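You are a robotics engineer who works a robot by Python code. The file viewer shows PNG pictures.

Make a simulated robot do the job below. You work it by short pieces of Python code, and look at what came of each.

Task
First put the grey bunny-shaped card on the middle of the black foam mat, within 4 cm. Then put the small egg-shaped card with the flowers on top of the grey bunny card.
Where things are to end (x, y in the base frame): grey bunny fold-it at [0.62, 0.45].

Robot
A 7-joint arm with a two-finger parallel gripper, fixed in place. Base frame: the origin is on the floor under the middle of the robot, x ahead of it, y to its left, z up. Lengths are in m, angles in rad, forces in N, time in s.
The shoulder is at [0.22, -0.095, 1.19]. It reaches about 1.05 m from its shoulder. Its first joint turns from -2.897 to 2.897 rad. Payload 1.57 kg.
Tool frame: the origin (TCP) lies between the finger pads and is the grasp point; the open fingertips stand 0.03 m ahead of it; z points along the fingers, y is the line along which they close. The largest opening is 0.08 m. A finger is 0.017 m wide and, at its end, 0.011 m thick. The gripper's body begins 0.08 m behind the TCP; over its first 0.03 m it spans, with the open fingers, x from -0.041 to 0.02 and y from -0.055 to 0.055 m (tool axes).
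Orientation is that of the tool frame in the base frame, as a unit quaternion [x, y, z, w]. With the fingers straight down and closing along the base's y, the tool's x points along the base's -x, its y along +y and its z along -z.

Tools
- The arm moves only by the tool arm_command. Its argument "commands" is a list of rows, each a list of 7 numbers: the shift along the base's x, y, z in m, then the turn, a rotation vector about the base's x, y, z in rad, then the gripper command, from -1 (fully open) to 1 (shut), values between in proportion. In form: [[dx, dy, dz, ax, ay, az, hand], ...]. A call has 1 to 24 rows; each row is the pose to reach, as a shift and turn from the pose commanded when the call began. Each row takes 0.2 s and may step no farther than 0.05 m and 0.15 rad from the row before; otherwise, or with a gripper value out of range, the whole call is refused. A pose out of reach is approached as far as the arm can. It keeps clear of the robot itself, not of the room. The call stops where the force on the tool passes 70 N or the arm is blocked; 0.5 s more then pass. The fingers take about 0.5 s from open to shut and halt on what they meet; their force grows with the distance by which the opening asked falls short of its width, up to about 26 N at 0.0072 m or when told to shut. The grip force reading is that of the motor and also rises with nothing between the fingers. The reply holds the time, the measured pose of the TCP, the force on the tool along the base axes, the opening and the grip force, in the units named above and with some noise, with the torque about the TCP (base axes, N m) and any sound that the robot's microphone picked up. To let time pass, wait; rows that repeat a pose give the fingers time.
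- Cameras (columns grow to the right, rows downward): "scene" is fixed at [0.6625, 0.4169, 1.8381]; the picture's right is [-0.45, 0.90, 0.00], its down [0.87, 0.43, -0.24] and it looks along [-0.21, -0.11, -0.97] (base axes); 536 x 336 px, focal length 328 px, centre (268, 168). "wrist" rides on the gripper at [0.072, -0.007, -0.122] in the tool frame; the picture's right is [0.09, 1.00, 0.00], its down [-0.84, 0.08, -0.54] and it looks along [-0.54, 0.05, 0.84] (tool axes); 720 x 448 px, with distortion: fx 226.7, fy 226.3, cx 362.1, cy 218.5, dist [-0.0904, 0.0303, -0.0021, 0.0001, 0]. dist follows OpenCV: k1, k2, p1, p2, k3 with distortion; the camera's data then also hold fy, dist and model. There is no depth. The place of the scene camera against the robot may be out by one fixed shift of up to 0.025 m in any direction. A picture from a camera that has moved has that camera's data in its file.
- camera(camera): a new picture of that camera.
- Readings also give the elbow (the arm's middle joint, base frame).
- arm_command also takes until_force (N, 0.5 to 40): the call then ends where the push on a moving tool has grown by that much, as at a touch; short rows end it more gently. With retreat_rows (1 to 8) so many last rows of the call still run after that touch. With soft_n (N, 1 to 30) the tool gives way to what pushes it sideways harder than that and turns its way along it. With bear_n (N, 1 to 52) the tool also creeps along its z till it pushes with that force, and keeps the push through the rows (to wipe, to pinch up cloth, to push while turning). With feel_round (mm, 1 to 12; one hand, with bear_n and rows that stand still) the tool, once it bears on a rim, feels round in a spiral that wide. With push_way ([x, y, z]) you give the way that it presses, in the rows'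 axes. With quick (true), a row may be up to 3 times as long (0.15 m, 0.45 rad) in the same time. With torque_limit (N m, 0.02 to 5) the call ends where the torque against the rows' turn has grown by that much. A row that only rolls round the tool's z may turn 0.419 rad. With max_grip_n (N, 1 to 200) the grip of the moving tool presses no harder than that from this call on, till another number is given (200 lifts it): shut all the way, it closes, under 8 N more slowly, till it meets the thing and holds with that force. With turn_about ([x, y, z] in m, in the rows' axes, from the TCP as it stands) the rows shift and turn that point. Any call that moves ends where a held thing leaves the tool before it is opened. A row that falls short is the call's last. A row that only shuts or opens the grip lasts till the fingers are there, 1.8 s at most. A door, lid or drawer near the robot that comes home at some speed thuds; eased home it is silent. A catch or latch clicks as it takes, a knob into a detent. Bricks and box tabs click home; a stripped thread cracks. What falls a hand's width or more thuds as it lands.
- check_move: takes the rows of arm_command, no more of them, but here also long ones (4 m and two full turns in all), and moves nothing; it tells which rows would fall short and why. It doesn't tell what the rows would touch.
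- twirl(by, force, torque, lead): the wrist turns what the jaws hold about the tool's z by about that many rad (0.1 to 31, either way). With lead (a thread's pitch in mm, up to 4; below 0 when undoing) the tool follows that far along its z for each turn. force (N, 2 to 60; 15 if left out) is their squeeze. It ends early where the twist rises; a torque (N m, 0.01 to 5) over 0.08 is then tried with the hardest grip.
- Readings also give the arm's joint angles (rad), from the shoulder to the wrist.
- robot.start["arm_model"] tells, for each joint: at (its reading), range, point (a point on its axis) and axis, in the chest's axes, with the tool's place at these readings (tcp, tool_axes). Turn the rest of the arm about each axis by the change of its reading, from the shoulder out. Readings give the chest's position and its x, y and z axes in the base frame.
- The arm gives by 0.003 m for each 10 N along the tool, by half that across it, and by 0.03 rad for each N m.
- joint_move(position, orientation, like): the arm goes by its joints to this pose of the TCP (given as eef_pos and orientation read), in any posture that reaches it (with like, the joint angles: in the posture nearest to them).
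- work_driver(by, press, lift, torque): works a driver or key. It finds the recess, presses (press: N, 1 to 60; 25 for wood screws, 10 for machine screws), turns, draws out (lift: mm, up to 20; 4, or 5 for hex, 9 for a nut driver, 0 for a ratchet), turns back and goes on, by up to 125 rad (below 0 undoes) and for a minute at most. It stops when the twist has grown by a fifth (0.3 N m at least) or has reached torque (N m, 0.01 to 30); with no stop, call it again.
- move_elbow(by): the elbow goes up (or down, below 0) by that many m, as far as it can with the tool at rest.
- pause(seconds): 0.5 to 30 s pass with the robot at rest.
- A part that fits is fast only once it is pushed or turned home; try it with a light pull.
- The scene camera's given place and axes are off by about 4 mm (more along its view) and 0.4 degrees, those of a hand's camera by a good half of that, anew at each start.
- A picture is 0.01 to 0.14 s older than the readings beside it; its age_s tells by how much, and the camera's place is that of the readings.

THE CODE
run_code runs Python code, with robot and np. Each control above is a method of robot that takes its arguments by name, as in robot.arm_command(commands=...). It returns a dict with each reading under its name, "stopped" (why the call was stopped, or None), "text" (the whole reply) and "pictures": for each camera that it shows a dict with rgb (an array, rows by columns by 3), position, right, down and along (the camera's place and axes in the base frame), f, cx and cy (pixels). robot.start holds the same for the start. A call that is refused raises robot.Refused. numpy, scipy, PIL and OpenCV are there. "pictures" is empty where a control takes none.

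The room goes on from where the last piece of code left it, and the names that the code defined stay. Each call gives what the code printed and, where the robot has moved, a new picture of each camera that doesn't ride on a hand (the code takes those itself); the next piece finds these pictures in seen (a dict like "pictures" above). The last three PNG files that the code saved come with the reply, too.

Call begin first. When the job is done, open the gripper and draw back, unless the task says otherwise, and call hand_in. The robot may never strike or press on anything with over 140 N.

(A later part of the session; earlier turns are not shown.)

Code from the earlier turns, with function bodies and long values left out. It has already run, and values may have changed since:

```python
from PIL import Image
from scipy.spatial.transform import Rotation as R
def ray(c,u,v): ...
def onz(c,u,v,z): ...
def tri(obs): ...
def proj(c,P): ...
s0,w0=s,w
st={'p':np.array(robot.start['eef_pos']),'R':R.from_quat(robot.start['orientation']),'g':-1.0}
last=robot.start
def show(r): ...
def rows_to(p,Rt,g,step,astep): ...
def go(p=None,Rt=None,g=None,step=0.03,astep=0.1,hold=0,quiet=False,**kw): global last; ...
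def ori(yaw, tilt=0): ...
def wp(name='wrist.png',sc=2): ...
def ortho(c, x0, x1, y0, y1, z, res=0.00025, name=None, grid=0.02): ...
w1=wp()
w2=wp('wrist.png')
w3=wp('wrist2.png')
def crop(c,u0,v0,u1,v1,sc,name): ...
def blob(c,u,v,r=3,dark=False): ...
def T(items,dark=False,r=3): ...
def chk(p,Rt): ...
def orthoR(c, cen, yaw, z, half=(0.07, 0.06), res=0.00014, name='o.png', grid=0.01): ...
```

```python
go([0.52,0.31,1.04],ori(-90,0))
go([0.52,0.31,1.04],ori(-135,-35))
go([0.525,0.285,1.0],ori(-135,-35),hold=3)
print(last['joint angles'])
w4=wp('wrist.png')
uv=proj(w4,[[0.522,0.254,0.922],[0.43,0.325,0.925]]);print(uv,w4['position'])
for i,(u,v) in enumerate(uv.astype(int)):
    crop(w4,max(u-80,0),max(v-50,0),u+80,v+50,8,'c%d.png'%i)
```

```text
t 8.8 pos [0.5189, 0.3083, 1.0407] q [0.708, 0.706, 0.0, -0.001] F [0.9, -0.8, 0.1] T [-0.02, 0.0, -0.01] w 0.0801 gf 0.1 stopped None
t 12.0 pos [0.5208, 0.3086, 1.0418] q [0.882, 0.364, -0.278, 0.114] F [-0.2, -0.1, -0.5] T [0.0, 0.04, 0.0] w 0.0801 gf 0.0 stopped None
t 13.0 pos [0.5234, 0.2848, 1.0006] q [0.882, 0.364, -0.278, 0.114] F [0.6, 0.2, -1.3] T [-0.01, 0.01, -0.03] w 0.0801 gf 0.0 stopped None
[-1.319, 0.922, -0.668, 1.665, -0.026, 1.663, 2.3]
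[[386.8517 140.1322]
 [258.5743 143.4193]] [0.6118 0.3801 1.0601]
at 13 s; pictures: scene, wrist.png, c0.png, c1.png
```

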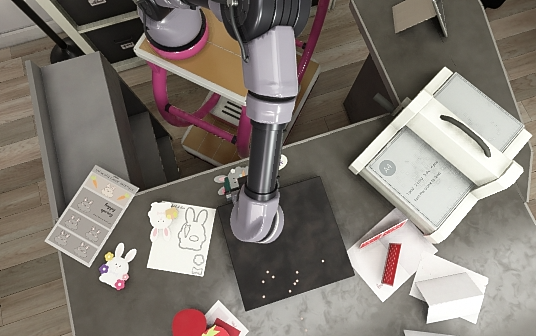

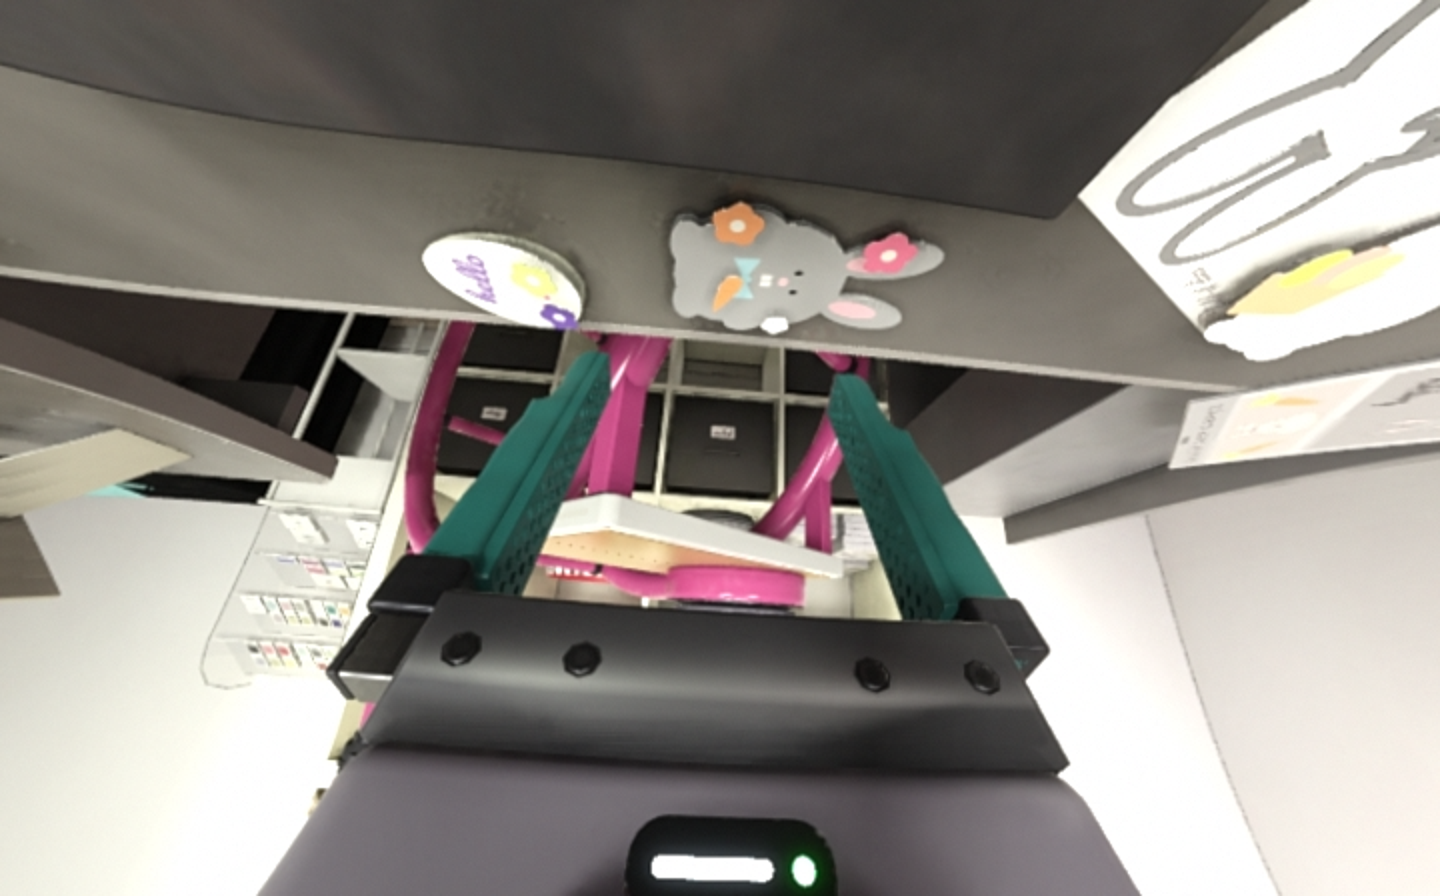

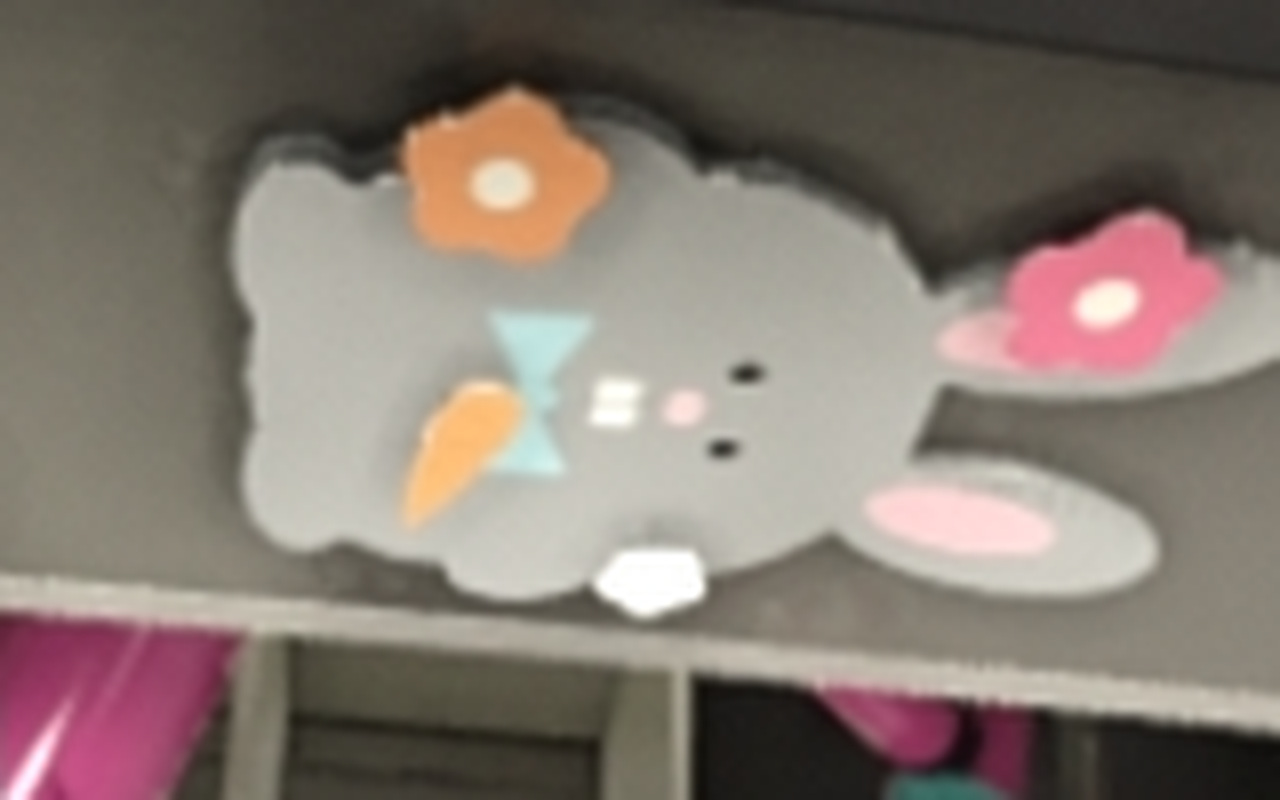

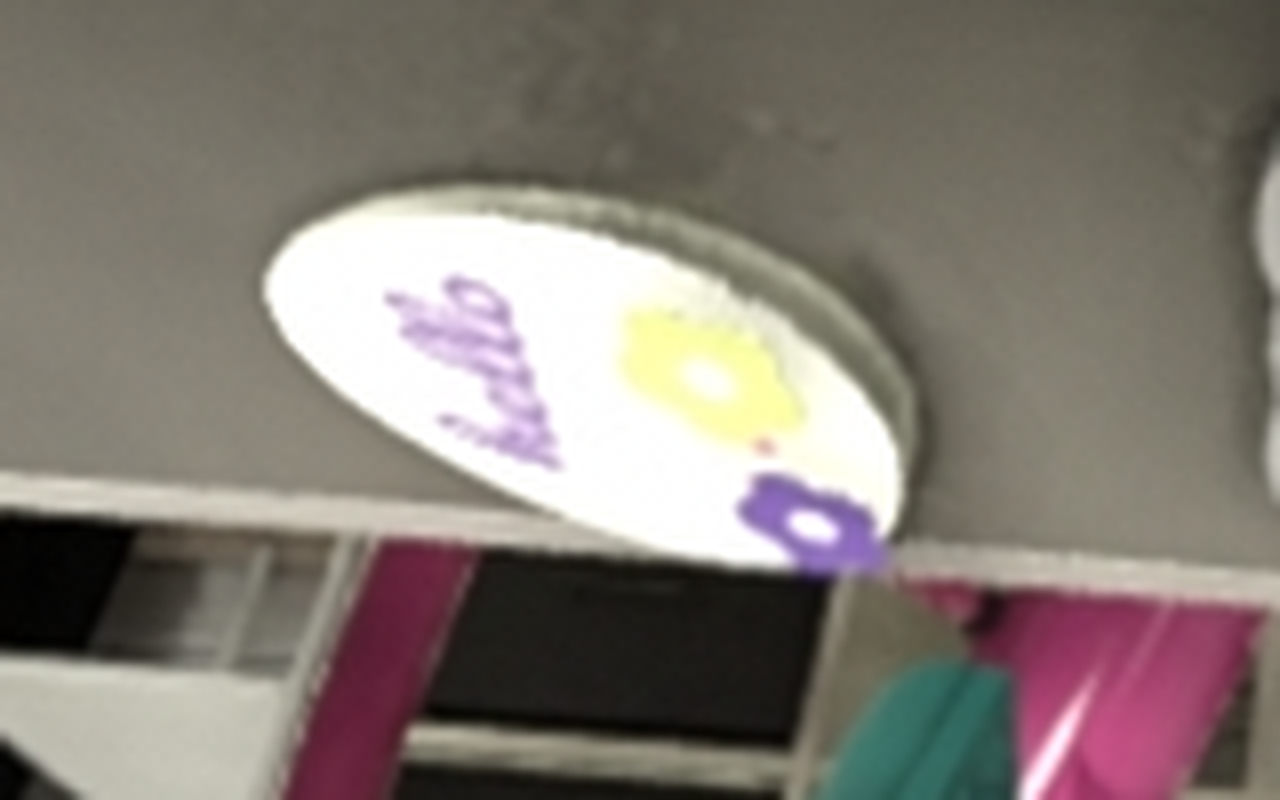

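```python
A=np.array([1,-1,0])/2**.5; B=np.array([1,1,0])/2**.5; C=np.array([0.522,0.254,0])
def P(a,b,z): return C+a*A+b*B+np.array([0,0,z])
def G(w): return 1-2*w/0.08
go([0.52,0.31,1.04],ori(-135,-35))
go([0.51,0.30,1.04],ori(-90,0))
go(P(-0.063,0.001,1.0),ori(-45,0),g=G(0.072))
go(P(-0.063,0.001,0.965),hold=3)
w5=wp('wrist.png')
r=go(P(-0.063,0.001,0.942),step=0.002,until_force=3)
print(r['text'])
show(robot.pause(seconds=0.6))
w6=wp('wrist2.png')
```

```text
t 13.8 pos [0.5192, 0.308, 1.0432] q [0.882, 0.364, -0.277, 0.116] F [0.5, 0.3, -0.2] T [0.0, 0.0, -0.01] w 0.0801 gf 0.0 stopped None
t 16.3 pos [0.5084, 0.2985, 1.0402] q [0.707, 0.707, 0.0, 0.001] F [0.4, 0.3, 0.0] T [-0.03, 0.05, 0.03] w 0.0801 gf 0.0 stopped None
t 18.5 pos [0.4784, 0.2979, 1.0018] q [0.381, 0.925, -0.002, 0.001] F [0.2, 0.3, 0.5] T [0.03, 0.01, 0.01] w 0.0719 gf 0.0 stopped None
t 19.6 pos [0.4784, 0.2979, 0.9662] q [0.382, 0.924, -0.001, 0.0] F [-0.3, 0.6, 0.3] T [0.0, 0.0, 0.0] w 0.0719 gf 0.1 stopped None
t 22.2 pos [0.4765, 0.2982, 0.9501] q [0.382, 0.924, 0.0, 0.001] F [0.0, 0.4, 0.1] T [0.01, -0.02, -0.02] w 0.0719 gf 0.1 stopped stopped in row 11: the force on the tool changed by as much as was asked; the commanded pose now lies on the row's line, as far along as the tool got
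t: 22.2
eef_pos: [0.4765, 0.2982, 0.9501]
orientation: [0.382, 0.924, 0.0, 0.001]
contact_force: [0.0, 0.4, 0.1]
torque: [0.01, -0.02, -0.02]
gripper_width: 0.0719
grasp_force: 0.1
joint angles: [-1.185, 0.641, -0.234, 2.131, 0.23, 0.473, 1.335]
elbow: [0.3379, 0.1692, 1.5147]
joints allow a turn about the tool's z of: [3.491, -5.411]
chest position: [0.2207, 0.0009, 1.1903]
chest axes: [[1.0, 0.0, -0.0008], [0.0, 1.0, -0.0004], [0.0008, 0.0004, 1.0]]
stopped in row 11: the force on the tool changed by as much as was asked; the commanded pose now lies on the row's line, as far along as the tool got
t 22.9 pos [0.4765, 0.2982, 0.9501] q [0.382, 0.924, -0.001, 0.0] F [-0.5, 0.1, 0.2] T [0.03, 0.04, 0.0] w 0.0719 gf 0.2 stopped None
at 23 s; pictures: scene, wrist.png, wrist2.png
```

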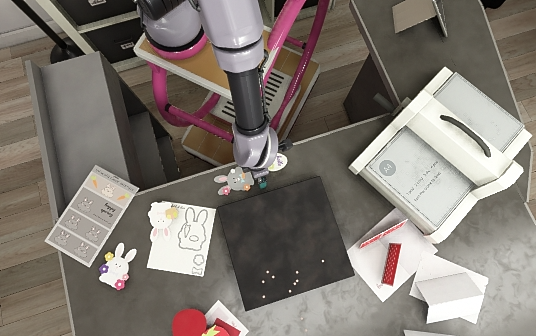

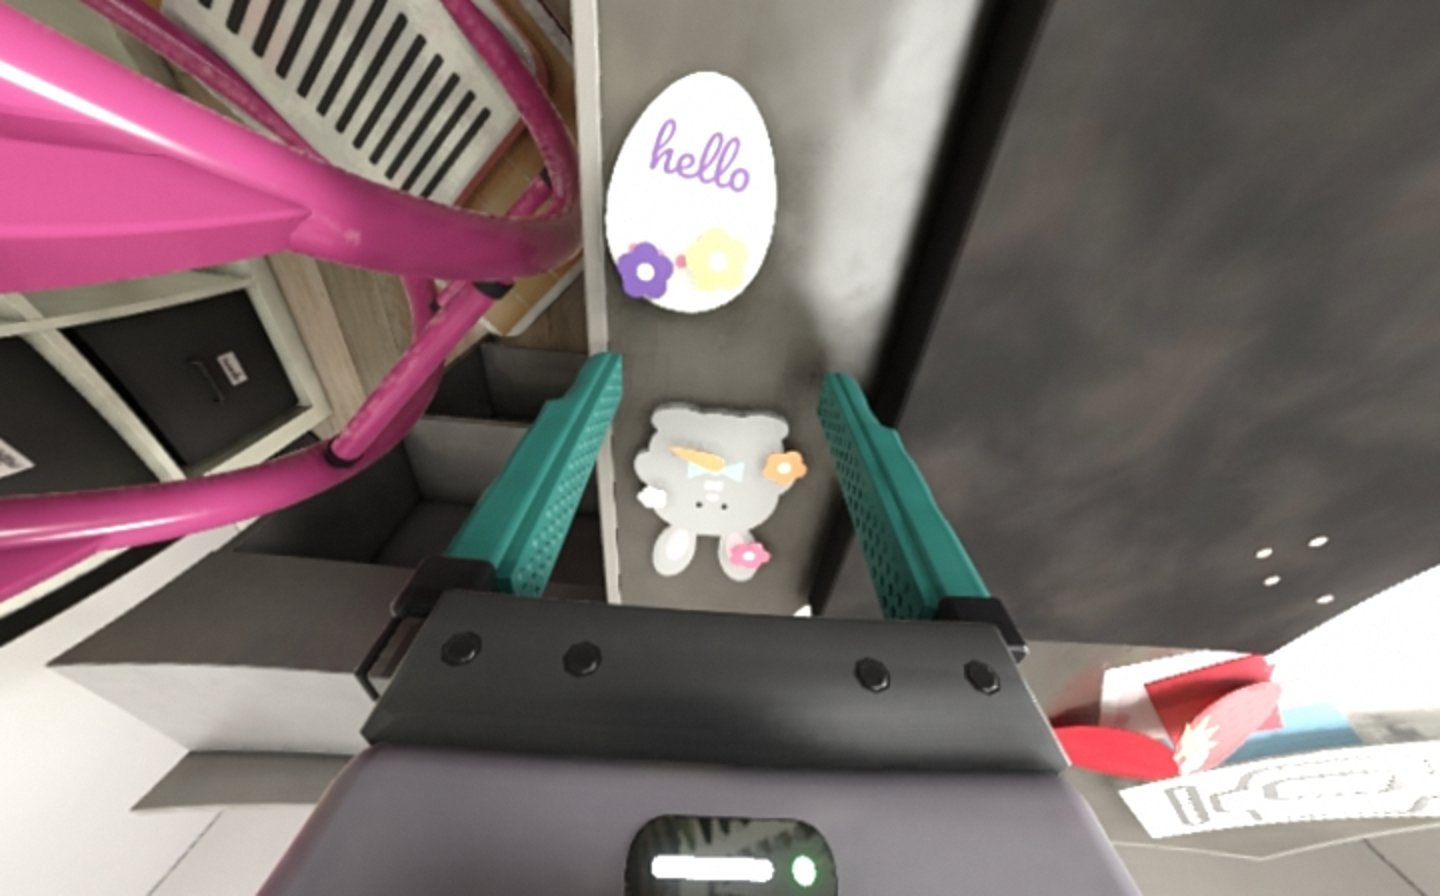

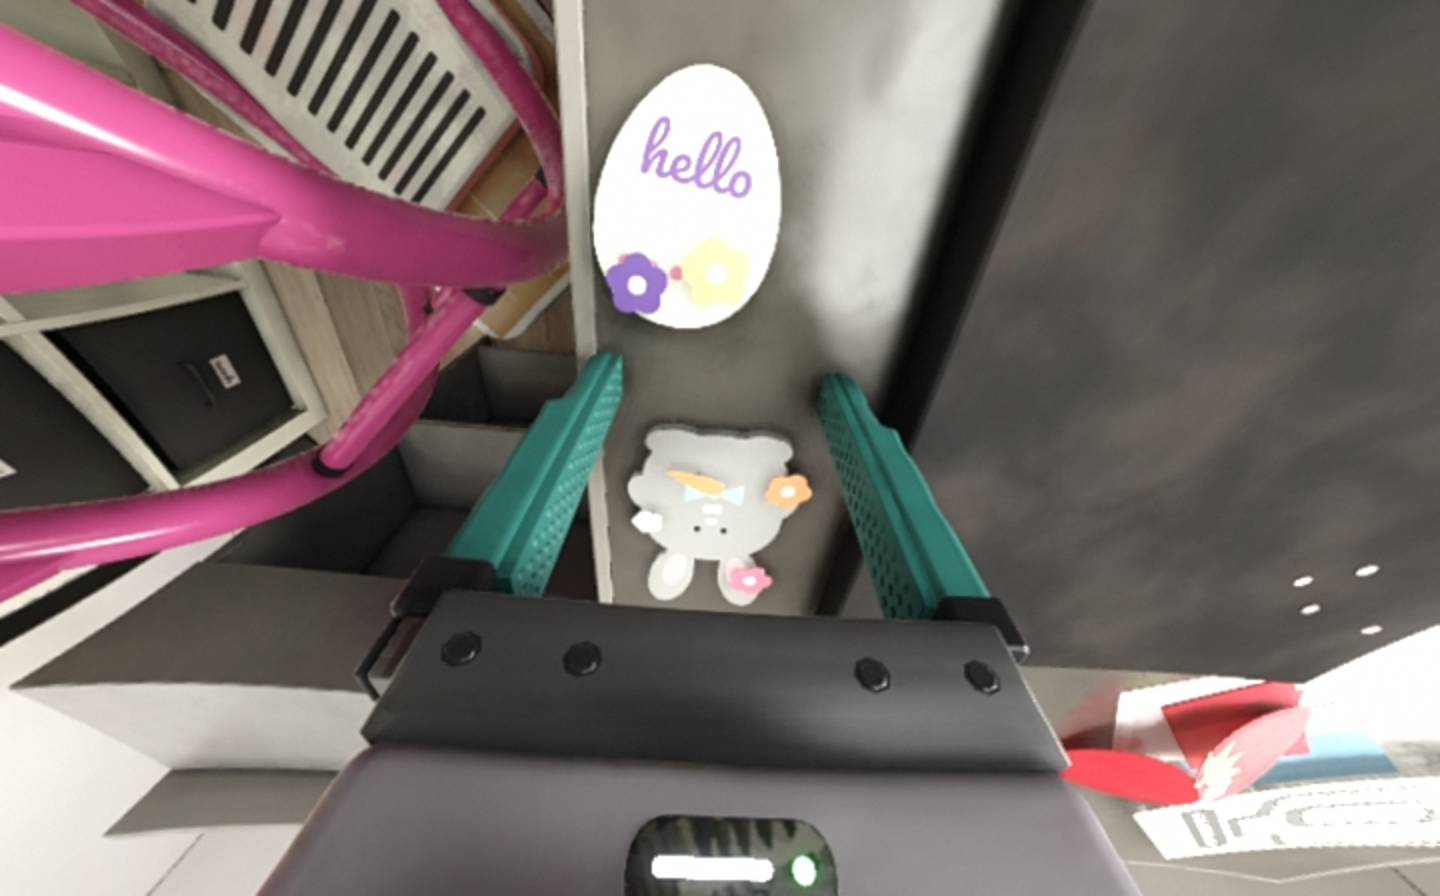

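```python
def go(p=None,Rt=None,g=None,step=0.03,astep=0.1,hold=0,quiet=False,**kw):
    global last
    p=st['p'] if p is None else np.array(p,float); Rt=st['R'] if Rt is None else Rt; g=st['g'] if g is None else g
    while True:
        dp,rv,n=rows_to(p,Rt,g,step,astep)
        m=min(n,24-hold)
        rows=[list(dp*i/n)+list(rv*i/n)+[g] for i in range(1,m+1)]
        if m==n: rows+= [rows[-1]]*hold
        r=robot.arm_command(commands=[[float(x) for x in q] for q in rows],**kw); last=r
        st['g']=g
        if r['stopped']:
            if "row's line" in r['stopped'] and np.linalg.norm(dp)>1e-6:
                f=(np.array(r['eef_pos'])-st['p'])@dp/(dp@dp)
                st['p']=st['p']+f*dp; st['R']=R.from_rotvec(rv*f)*st['R']
            else:
                st['p']=np.array(r['eef_pos']); st['R']=R.from_quat(r['orientation'])
            break
        st['p']=st['p']+dp*m/n; st['R']=R.from_rotvec(rv*m/n)*st['R']
        if m==n: break
    if not quiet: show(r)
    return r
def ab(p): d=np.array(p)-C; return np.array([d@A,d@B,p[2]])
st['p']=P(-0.063,0.001,0.9501); st['R']=ori(-45)
orthoR(w6,C,-45,0.921,half=(0.09,0.07),res=0.00018,name='o2.png')
go(P(-0.063,0.001,0.965))
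go(P(-0.0355,0.002,0.965),step=0.01,hold=3)
print(ab(last['eef_pos']))
w7=wp('wrist.png')
orthoR(w7,C,-45,0.924,half=(0.07,0.07));
```

```text
t 23.4 pos [0.4794, 0.2992, 0.9638] q [0.382, 0.924, -0.001, 0.0] F [-0.9, 0.3, 0.2] T [0.0, -0.05, 0.05] w 0.0719 gf 0.1 stopped None
t 24.7 pos [0.4979, 0.2788, 0.9636] q [0.382, 0.924, -0.001, 0.0] F [-0.1, -0.7, 0.0] T [0.02, 0.0, 0.02] w 0.0719 gf 0.1 stopped None
[-0.0346  0.0005  0.9636]
at 25 s; pictures: scene, o2.png, wrist.png, o.png
```

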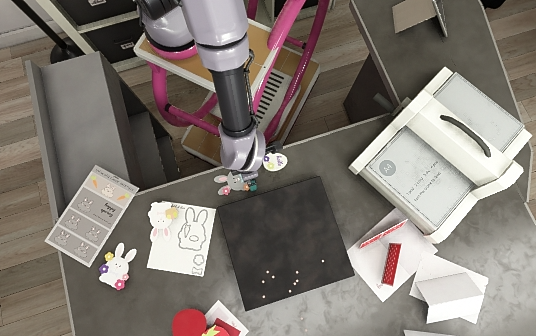

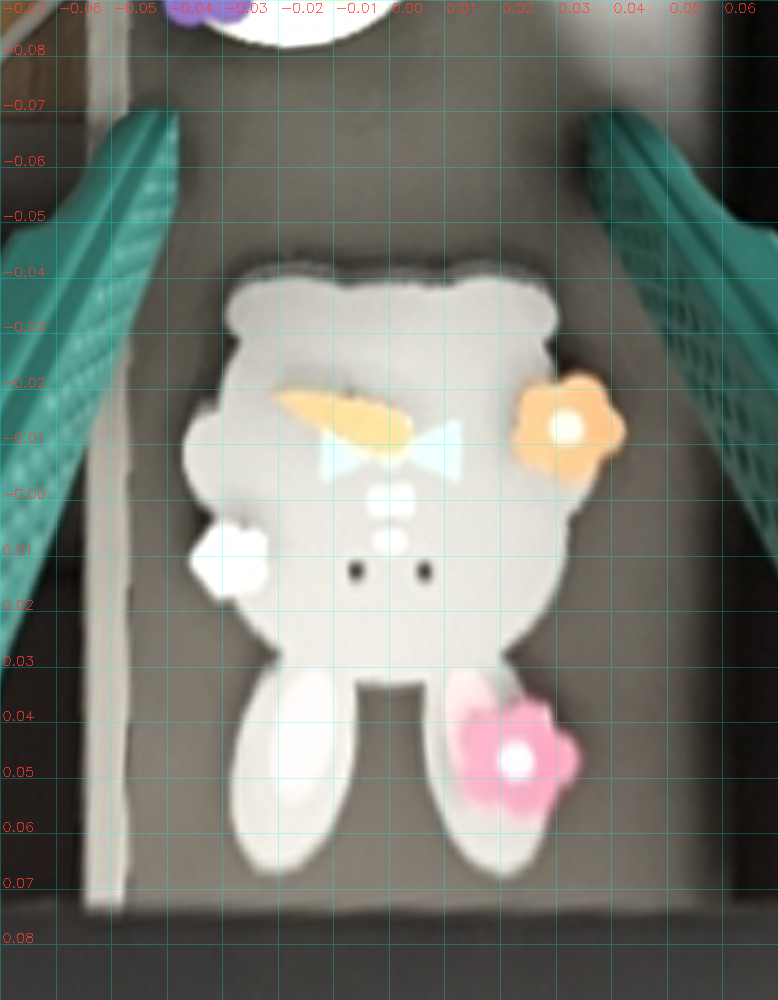

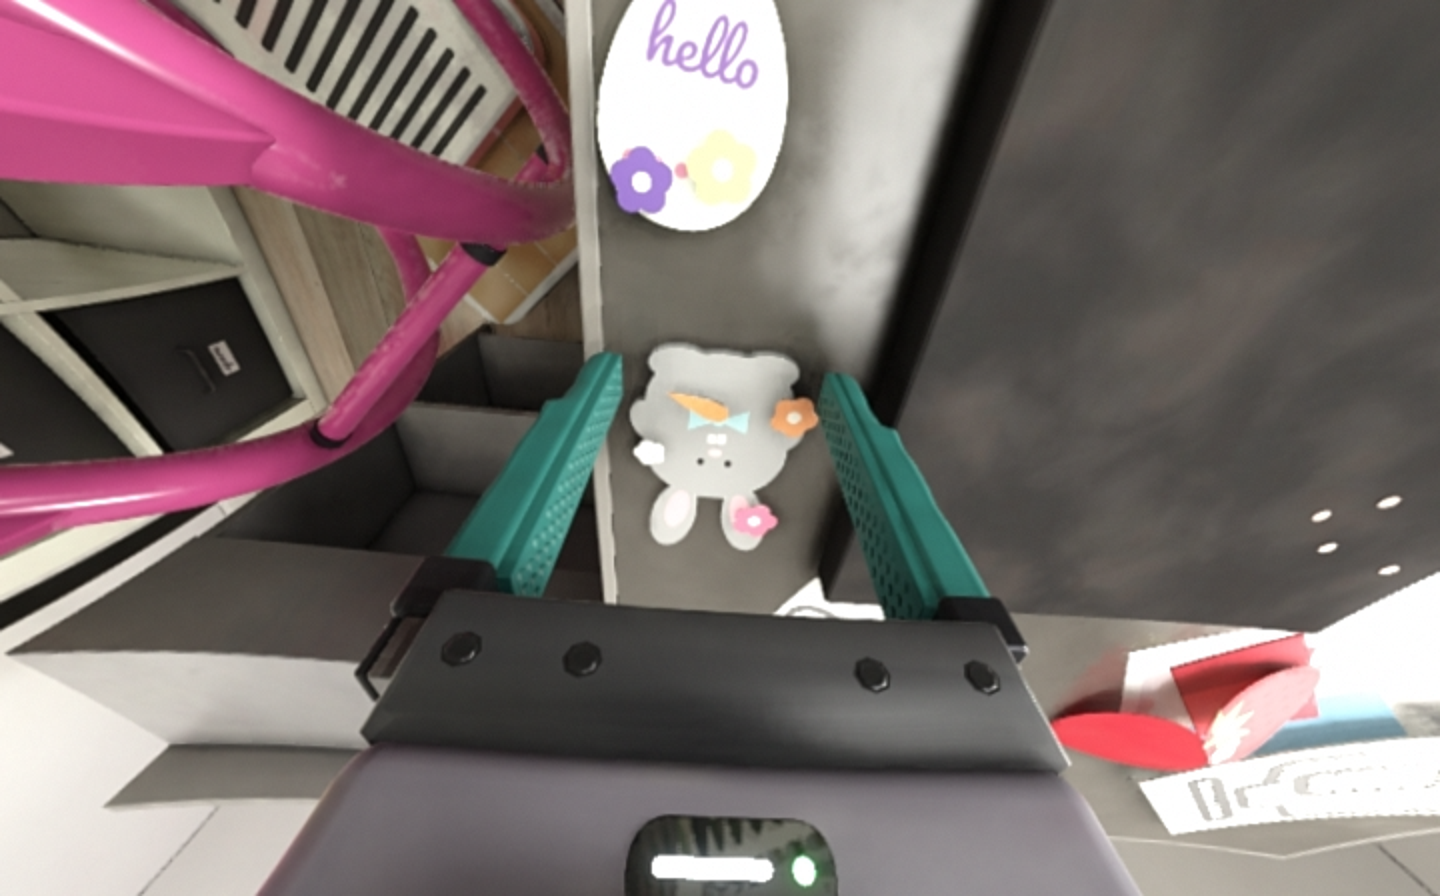

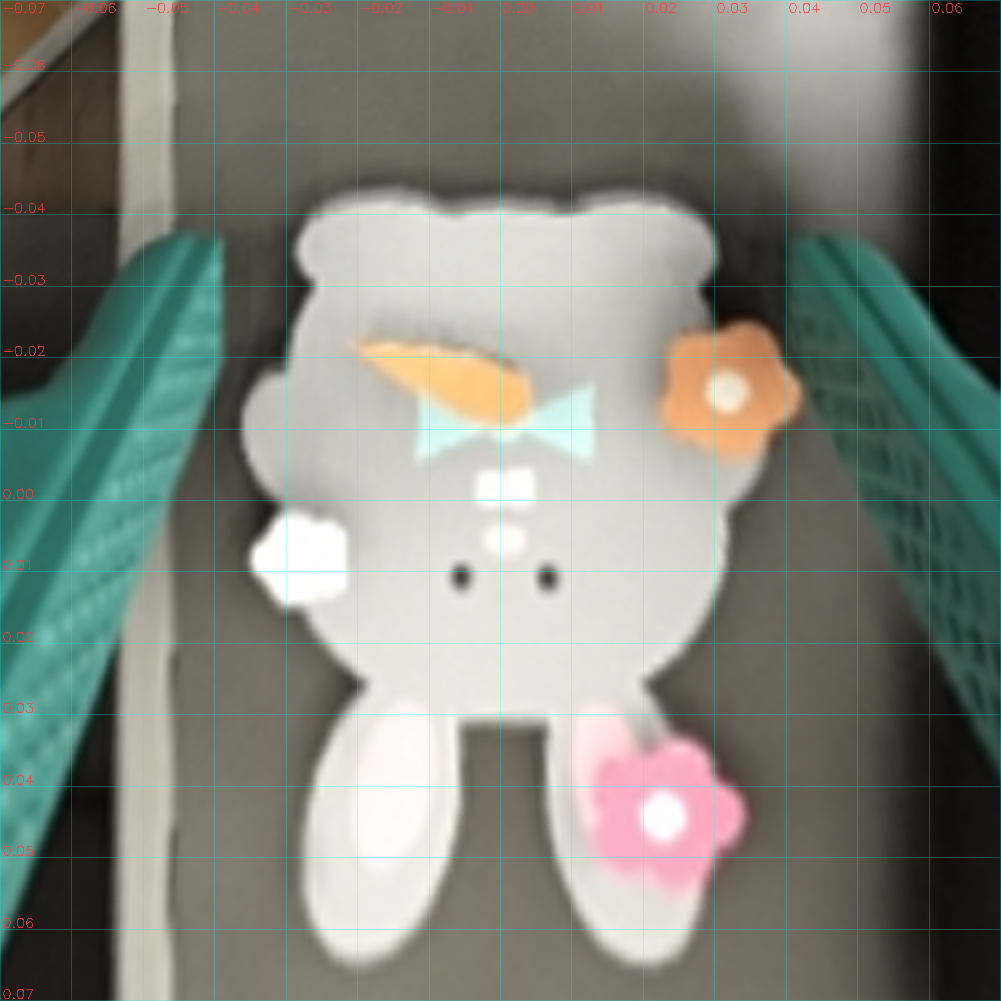

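```python
go(P(-0.0365,0.002,0.957),step=0.004)
r=go(P(-0.0365,0.002,0.946),step=0.001,until_force=2.5)
show(robot.pause(seconds=0.6))
print(ab(last['eef_pos']),ab(st['p']))
w8=wp('wrist.png')
orthoR(w8,C,-45,0.923,half=(0.07,0.07));
```

```text
t 25.7 pos [0.4973, 0.2806, 0.9558] q [0.382, 0.924, -0.002, 0.001] F [-0.6, 0.1, 0.8] T [0.0, 0.0, 0.01] w 0.0719 gf 0.0 stopped None
t 27.8 pos [0.4959, 0.2811, 0.9503] q [0.382, 0.924, -0.001, 0.0] F [0.6, -0.6, 0.4] T [0.01, 0.02, 0.02] w 0.0719 gf 0.0 stopped stopped in row 8: the force on the tool changed by as much as was asked; the commanded pose now lies on the row's line, as far along as the tool got
t 28.4 pos [0.4959, 0.2812, 0.9504] q [0.382, 0.924, -0.001, 0.0] F [-0.5, -0.8, 1.1] T [0.0, 0.0, -0.01] w 0.0719 gf 0.0 stopped None
[-0.0376  0.0007  0.9503] [-0.0365  0.002   0.9503]
at 28 s; pictures: scene, wrist.png, o.png
```

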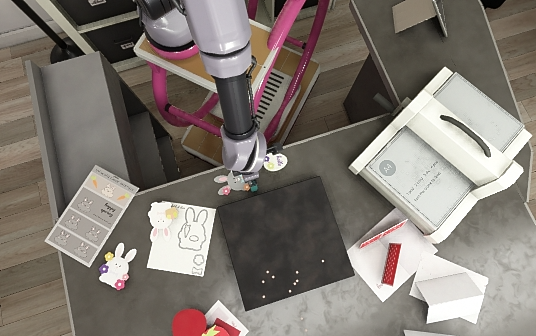

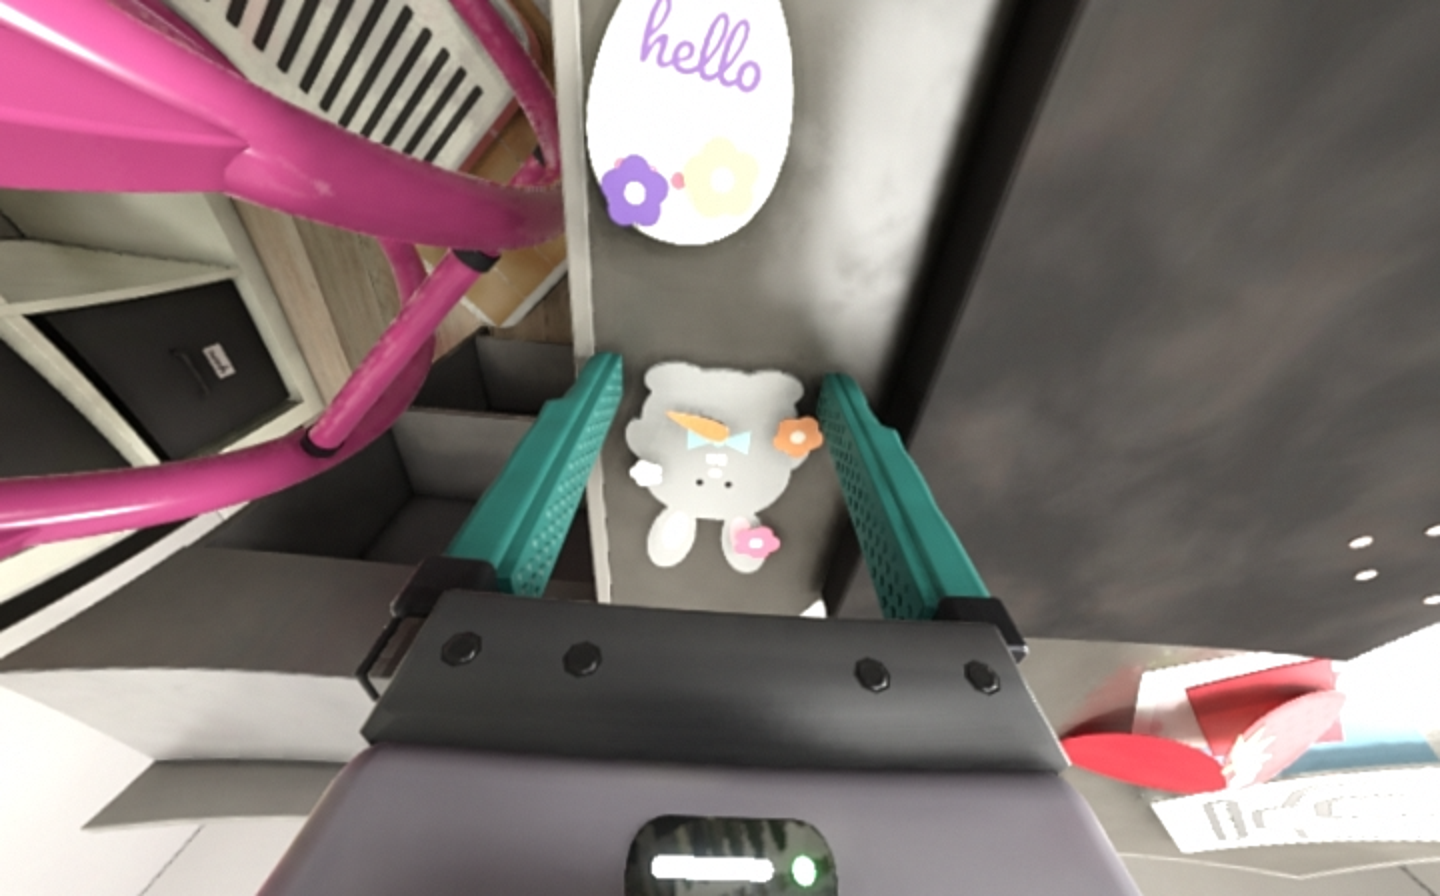

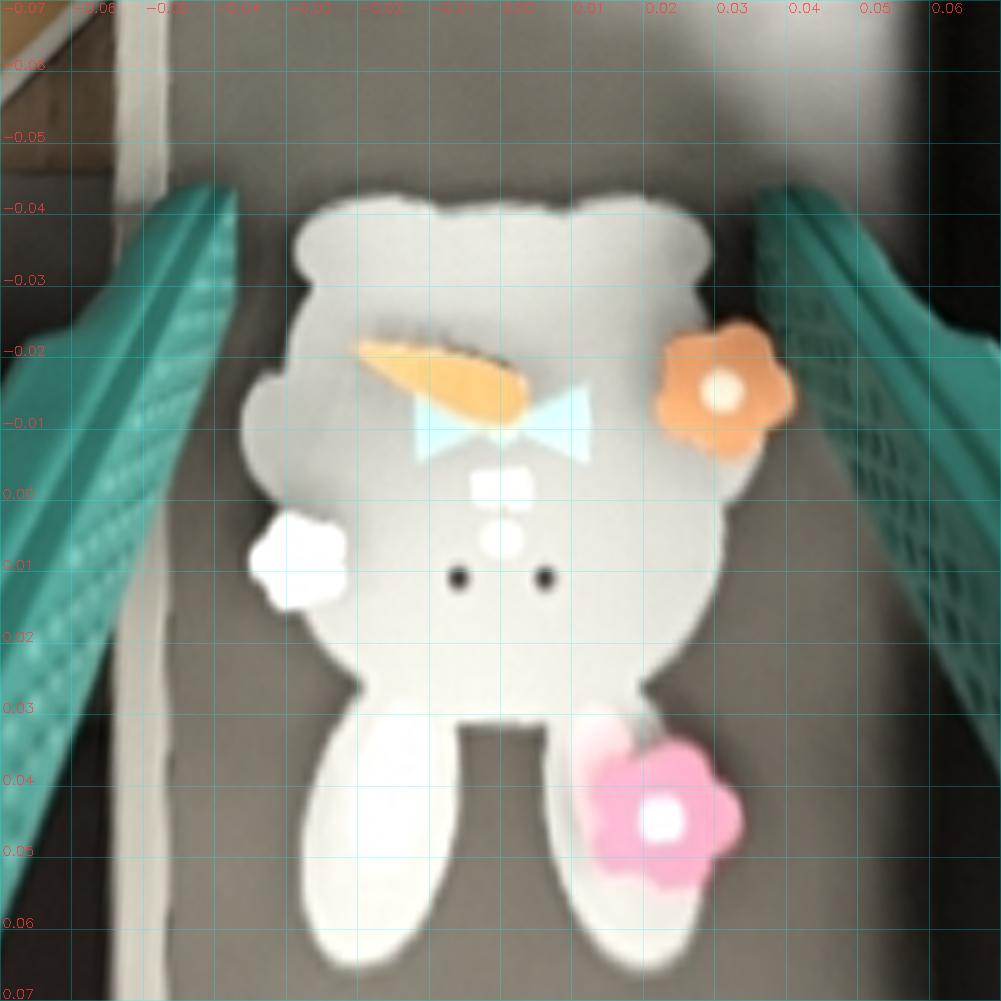

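```python
go(P(-0.0365,0.002,0.9506),hold=1)
r=go(g=1.0,hold=7,max_grip_n=6)
print(r['text'])
w9=wp('wrist.png')
orthoR(w9,C,-45,0.923,half=(0.07,0.07));
```

```text
t 29.0 pos [0.4958, 0.2807, 0.9504] q [0.382, 0.924, -0.001, 0.0] F [-0.3, -0.3, -0.2] T [-0.01, -0.01, 0.0] w 0.0719 gf 0.0 stopped None
t 32.0 pos [0.4958, 0.2806, 0.9504] q [0.382, 0.924, -0.001, 0.001] F [0.1, 0.5, -0.1] T [0.0, -0.04, 0.02] w 0.0572 gf 7.3 stopped None
t: 32.0
eef_pos: [0.4958, 0.2806, 0.9504]
orientation: [0.382, 0.924, -0.001, 0.001]
contact_force: [0.1, 0.5, -0.1]
mean force: [0.23, 0.07, 0.04]
torque: [0.0, -0.04, 0.02]
gripper_width: 0.0572
grasp_force: 7.3
joint angles: [-1.127, 0.634, -0.229, 2.143, 0.23, 0.463, 1.286]
elbow: [0.3527, 0.1616, 1.5173]
joints allow a turn about the tool's z of: [3.491, -5.411]
chest position: [0.2208, 0.0009, 1.1902]
chest axes: [[1.0, 0.0, -0.0008], [0.0, 1.0, -0.0004], [0.0008, 0.0004, 1.0]]
at 32 s; pictures: scene, wrist.png, o.png
```

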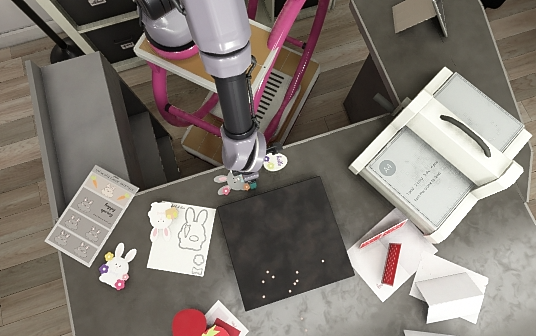

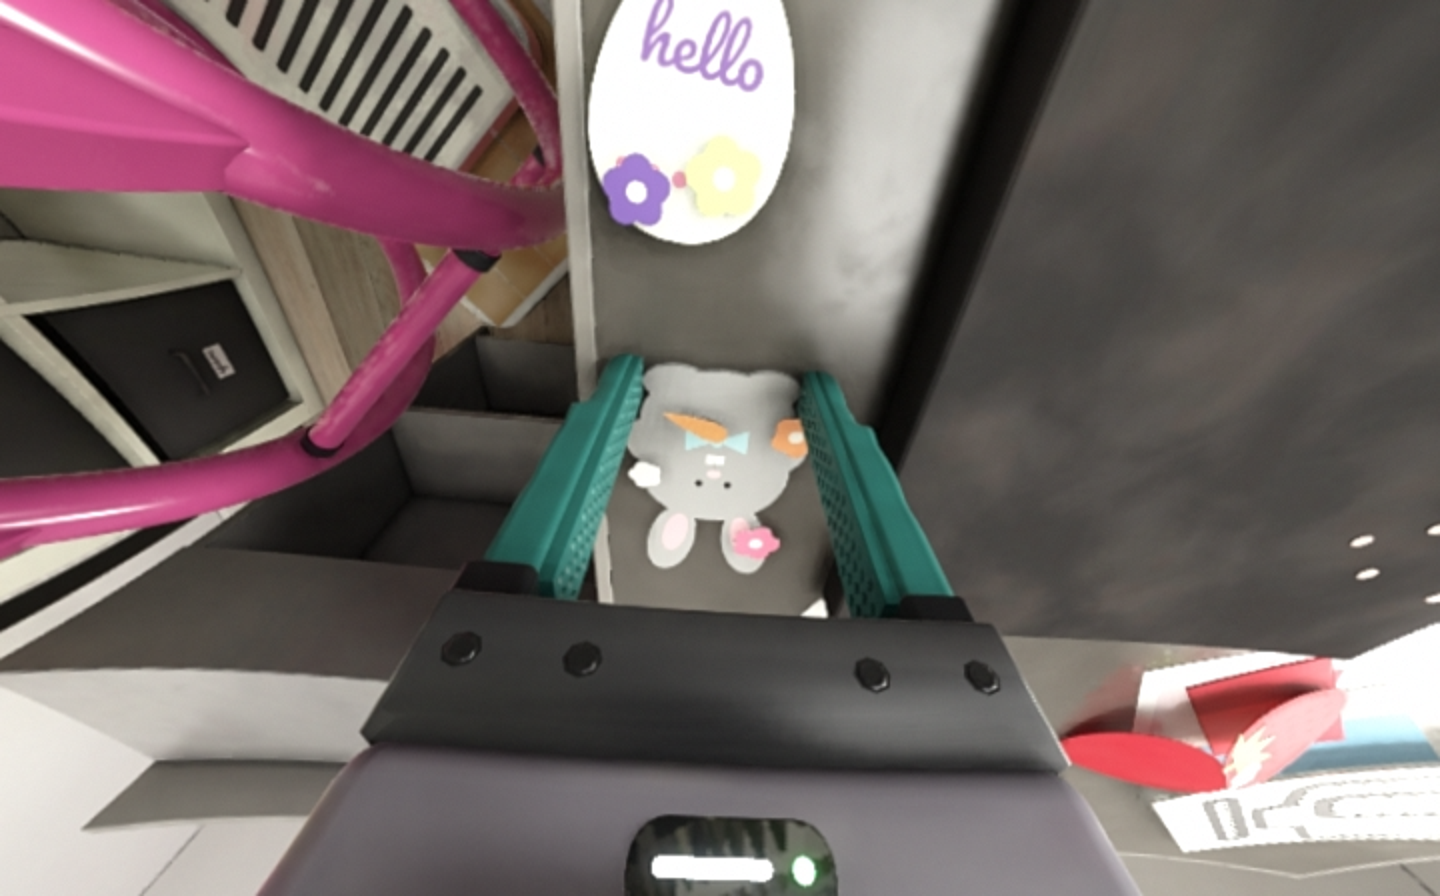

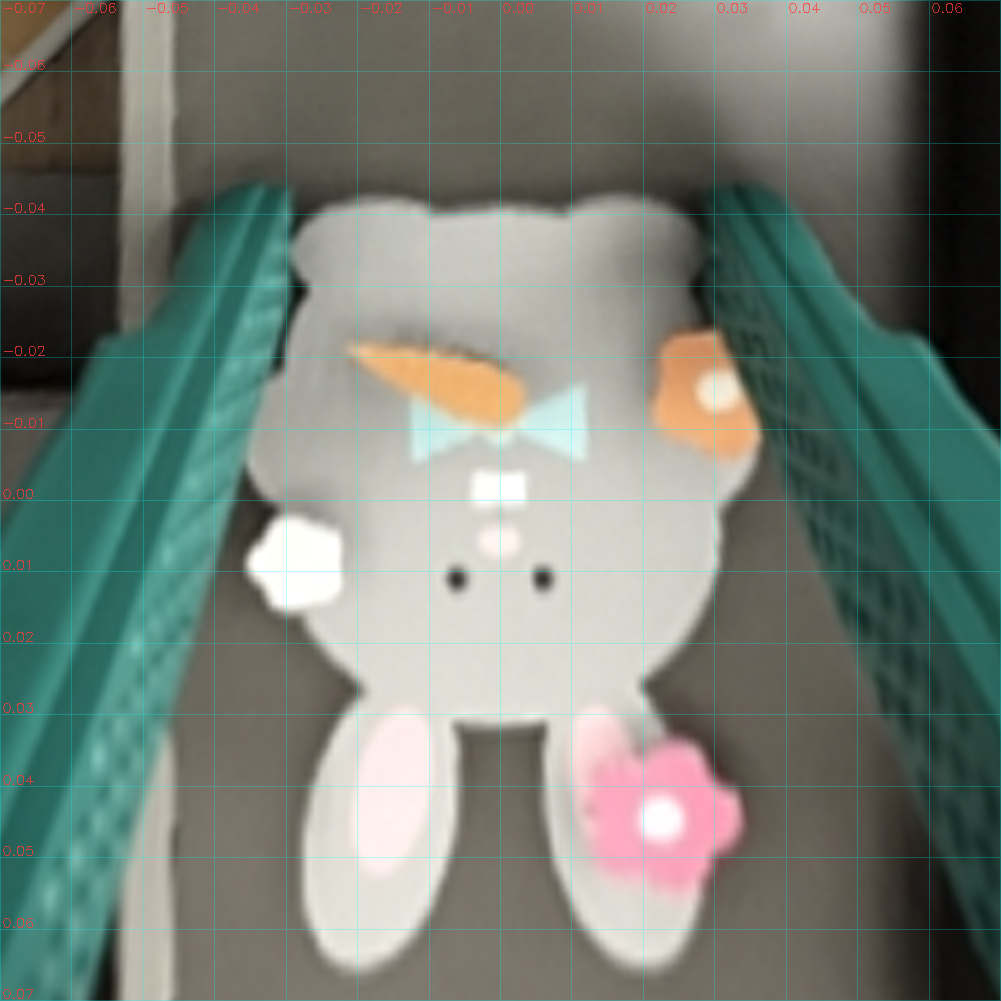

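```python
r=go(P(-0.0365,0.002,0.963),step=0.002,hold=3)
w10=wp('wrist.png')
a=w9['rgb'][160:310,280:440];b=w10['rgb'][160:310,280:440]
Image.fromarray(np.hstack([a,b])).resize((1600,750),Image.LANCZOS).save('c1.png')
```

```text
t 34.1 pos [0.4973, 0.281, 0.9634] q [0.382, 0.924, 0.0, 0.001] F [0.1, 0.7, 0.5] T [0.0, 0.04, -0.02] w 0.0572 gf 6.8 stopped None
at 34 s; pictures: scene, wrist.png, c1.png
```

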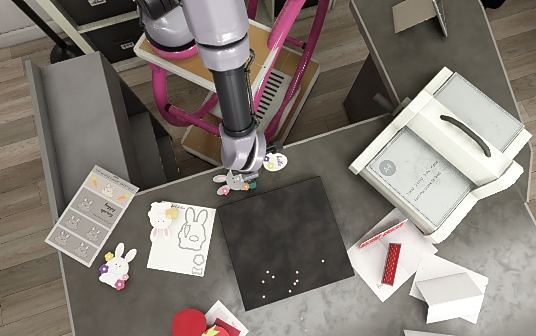

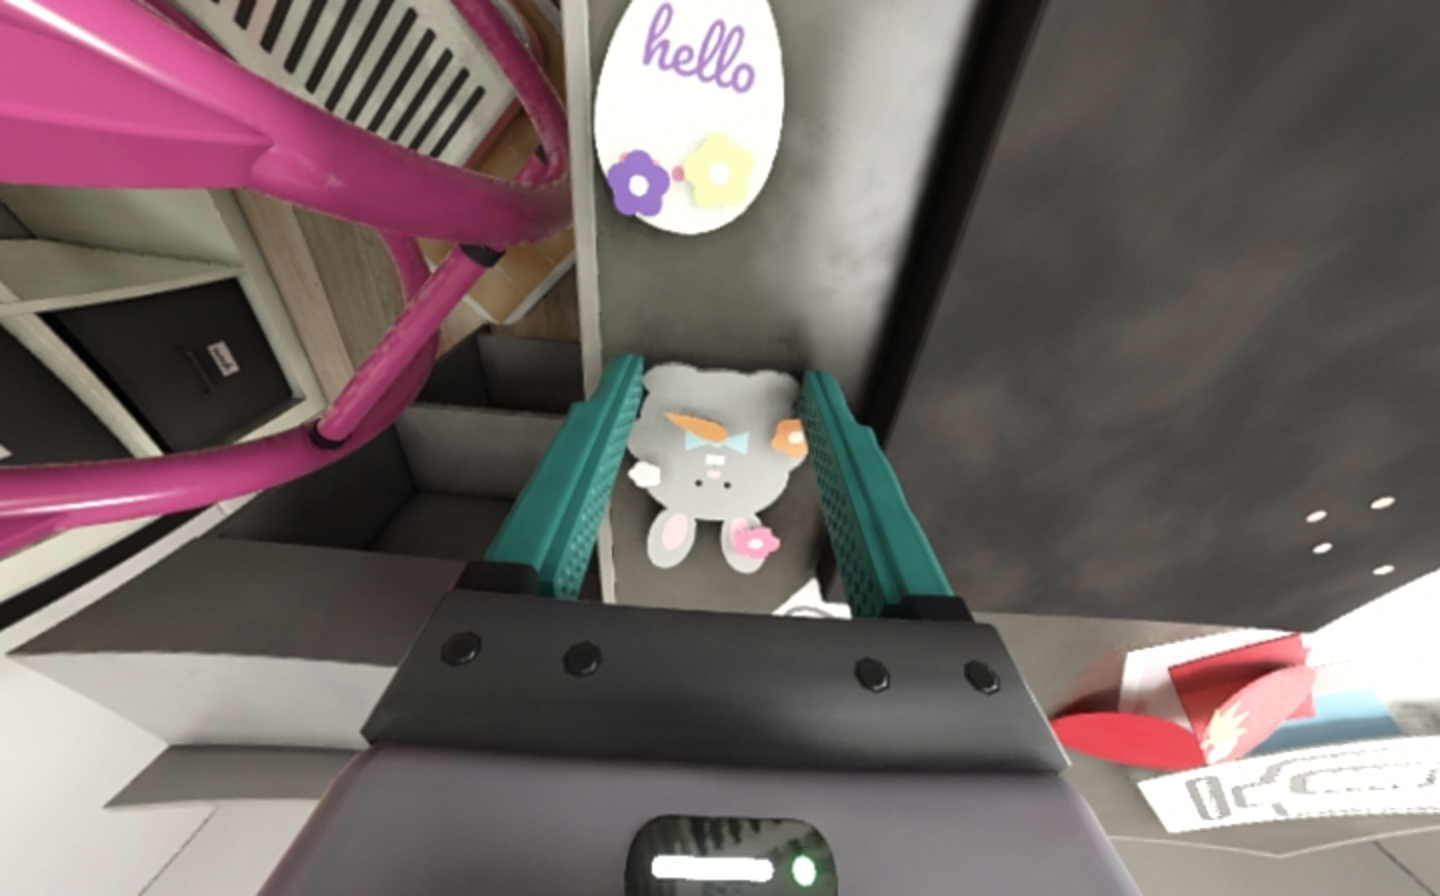

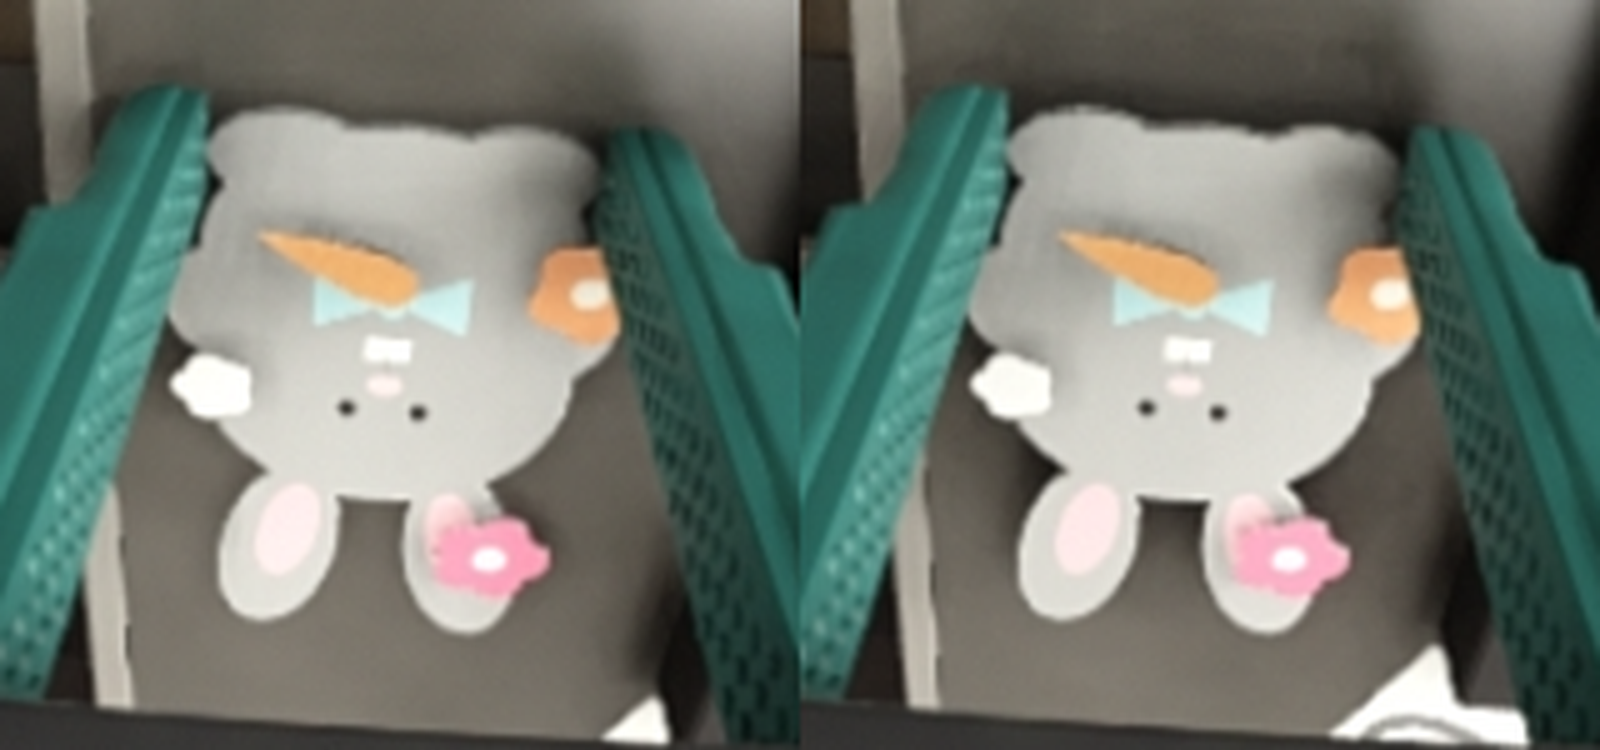

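```python
go(P(-0.0365,0.002,0.995),step=0.006)
TB=np.array([0.62,0.45,0])-0.043*A
r=go(TB+[0,0,0.995],step=0.012,hold=2)
w11=wp('wrist.png')
print('bead check')
print('corner',tri([(w1,1097/2,243/2),(w0,1,1)]) if False else '')
```

```text
t 35.8 pos [0.4996, 0.281, 0.9951] q [0.382, 0.924, 0.0, 0.001] F [0.3, 0.3, 0.1] T [-0.03, -0.03, -0.03] w 0.0572 gf 7.0 stopped None
t 40.1 pos [0.5884, 0.4797, 0.9952] q [0.382, 0.924, -0.002, 0.001] F [-0.4, 0.2, 0.8] T [0.0, 0.0, 0.0] w 0.0572 gf 7.0 stopped None
bead check
corner
at 40 s; pictures: scene, wrist.png
```

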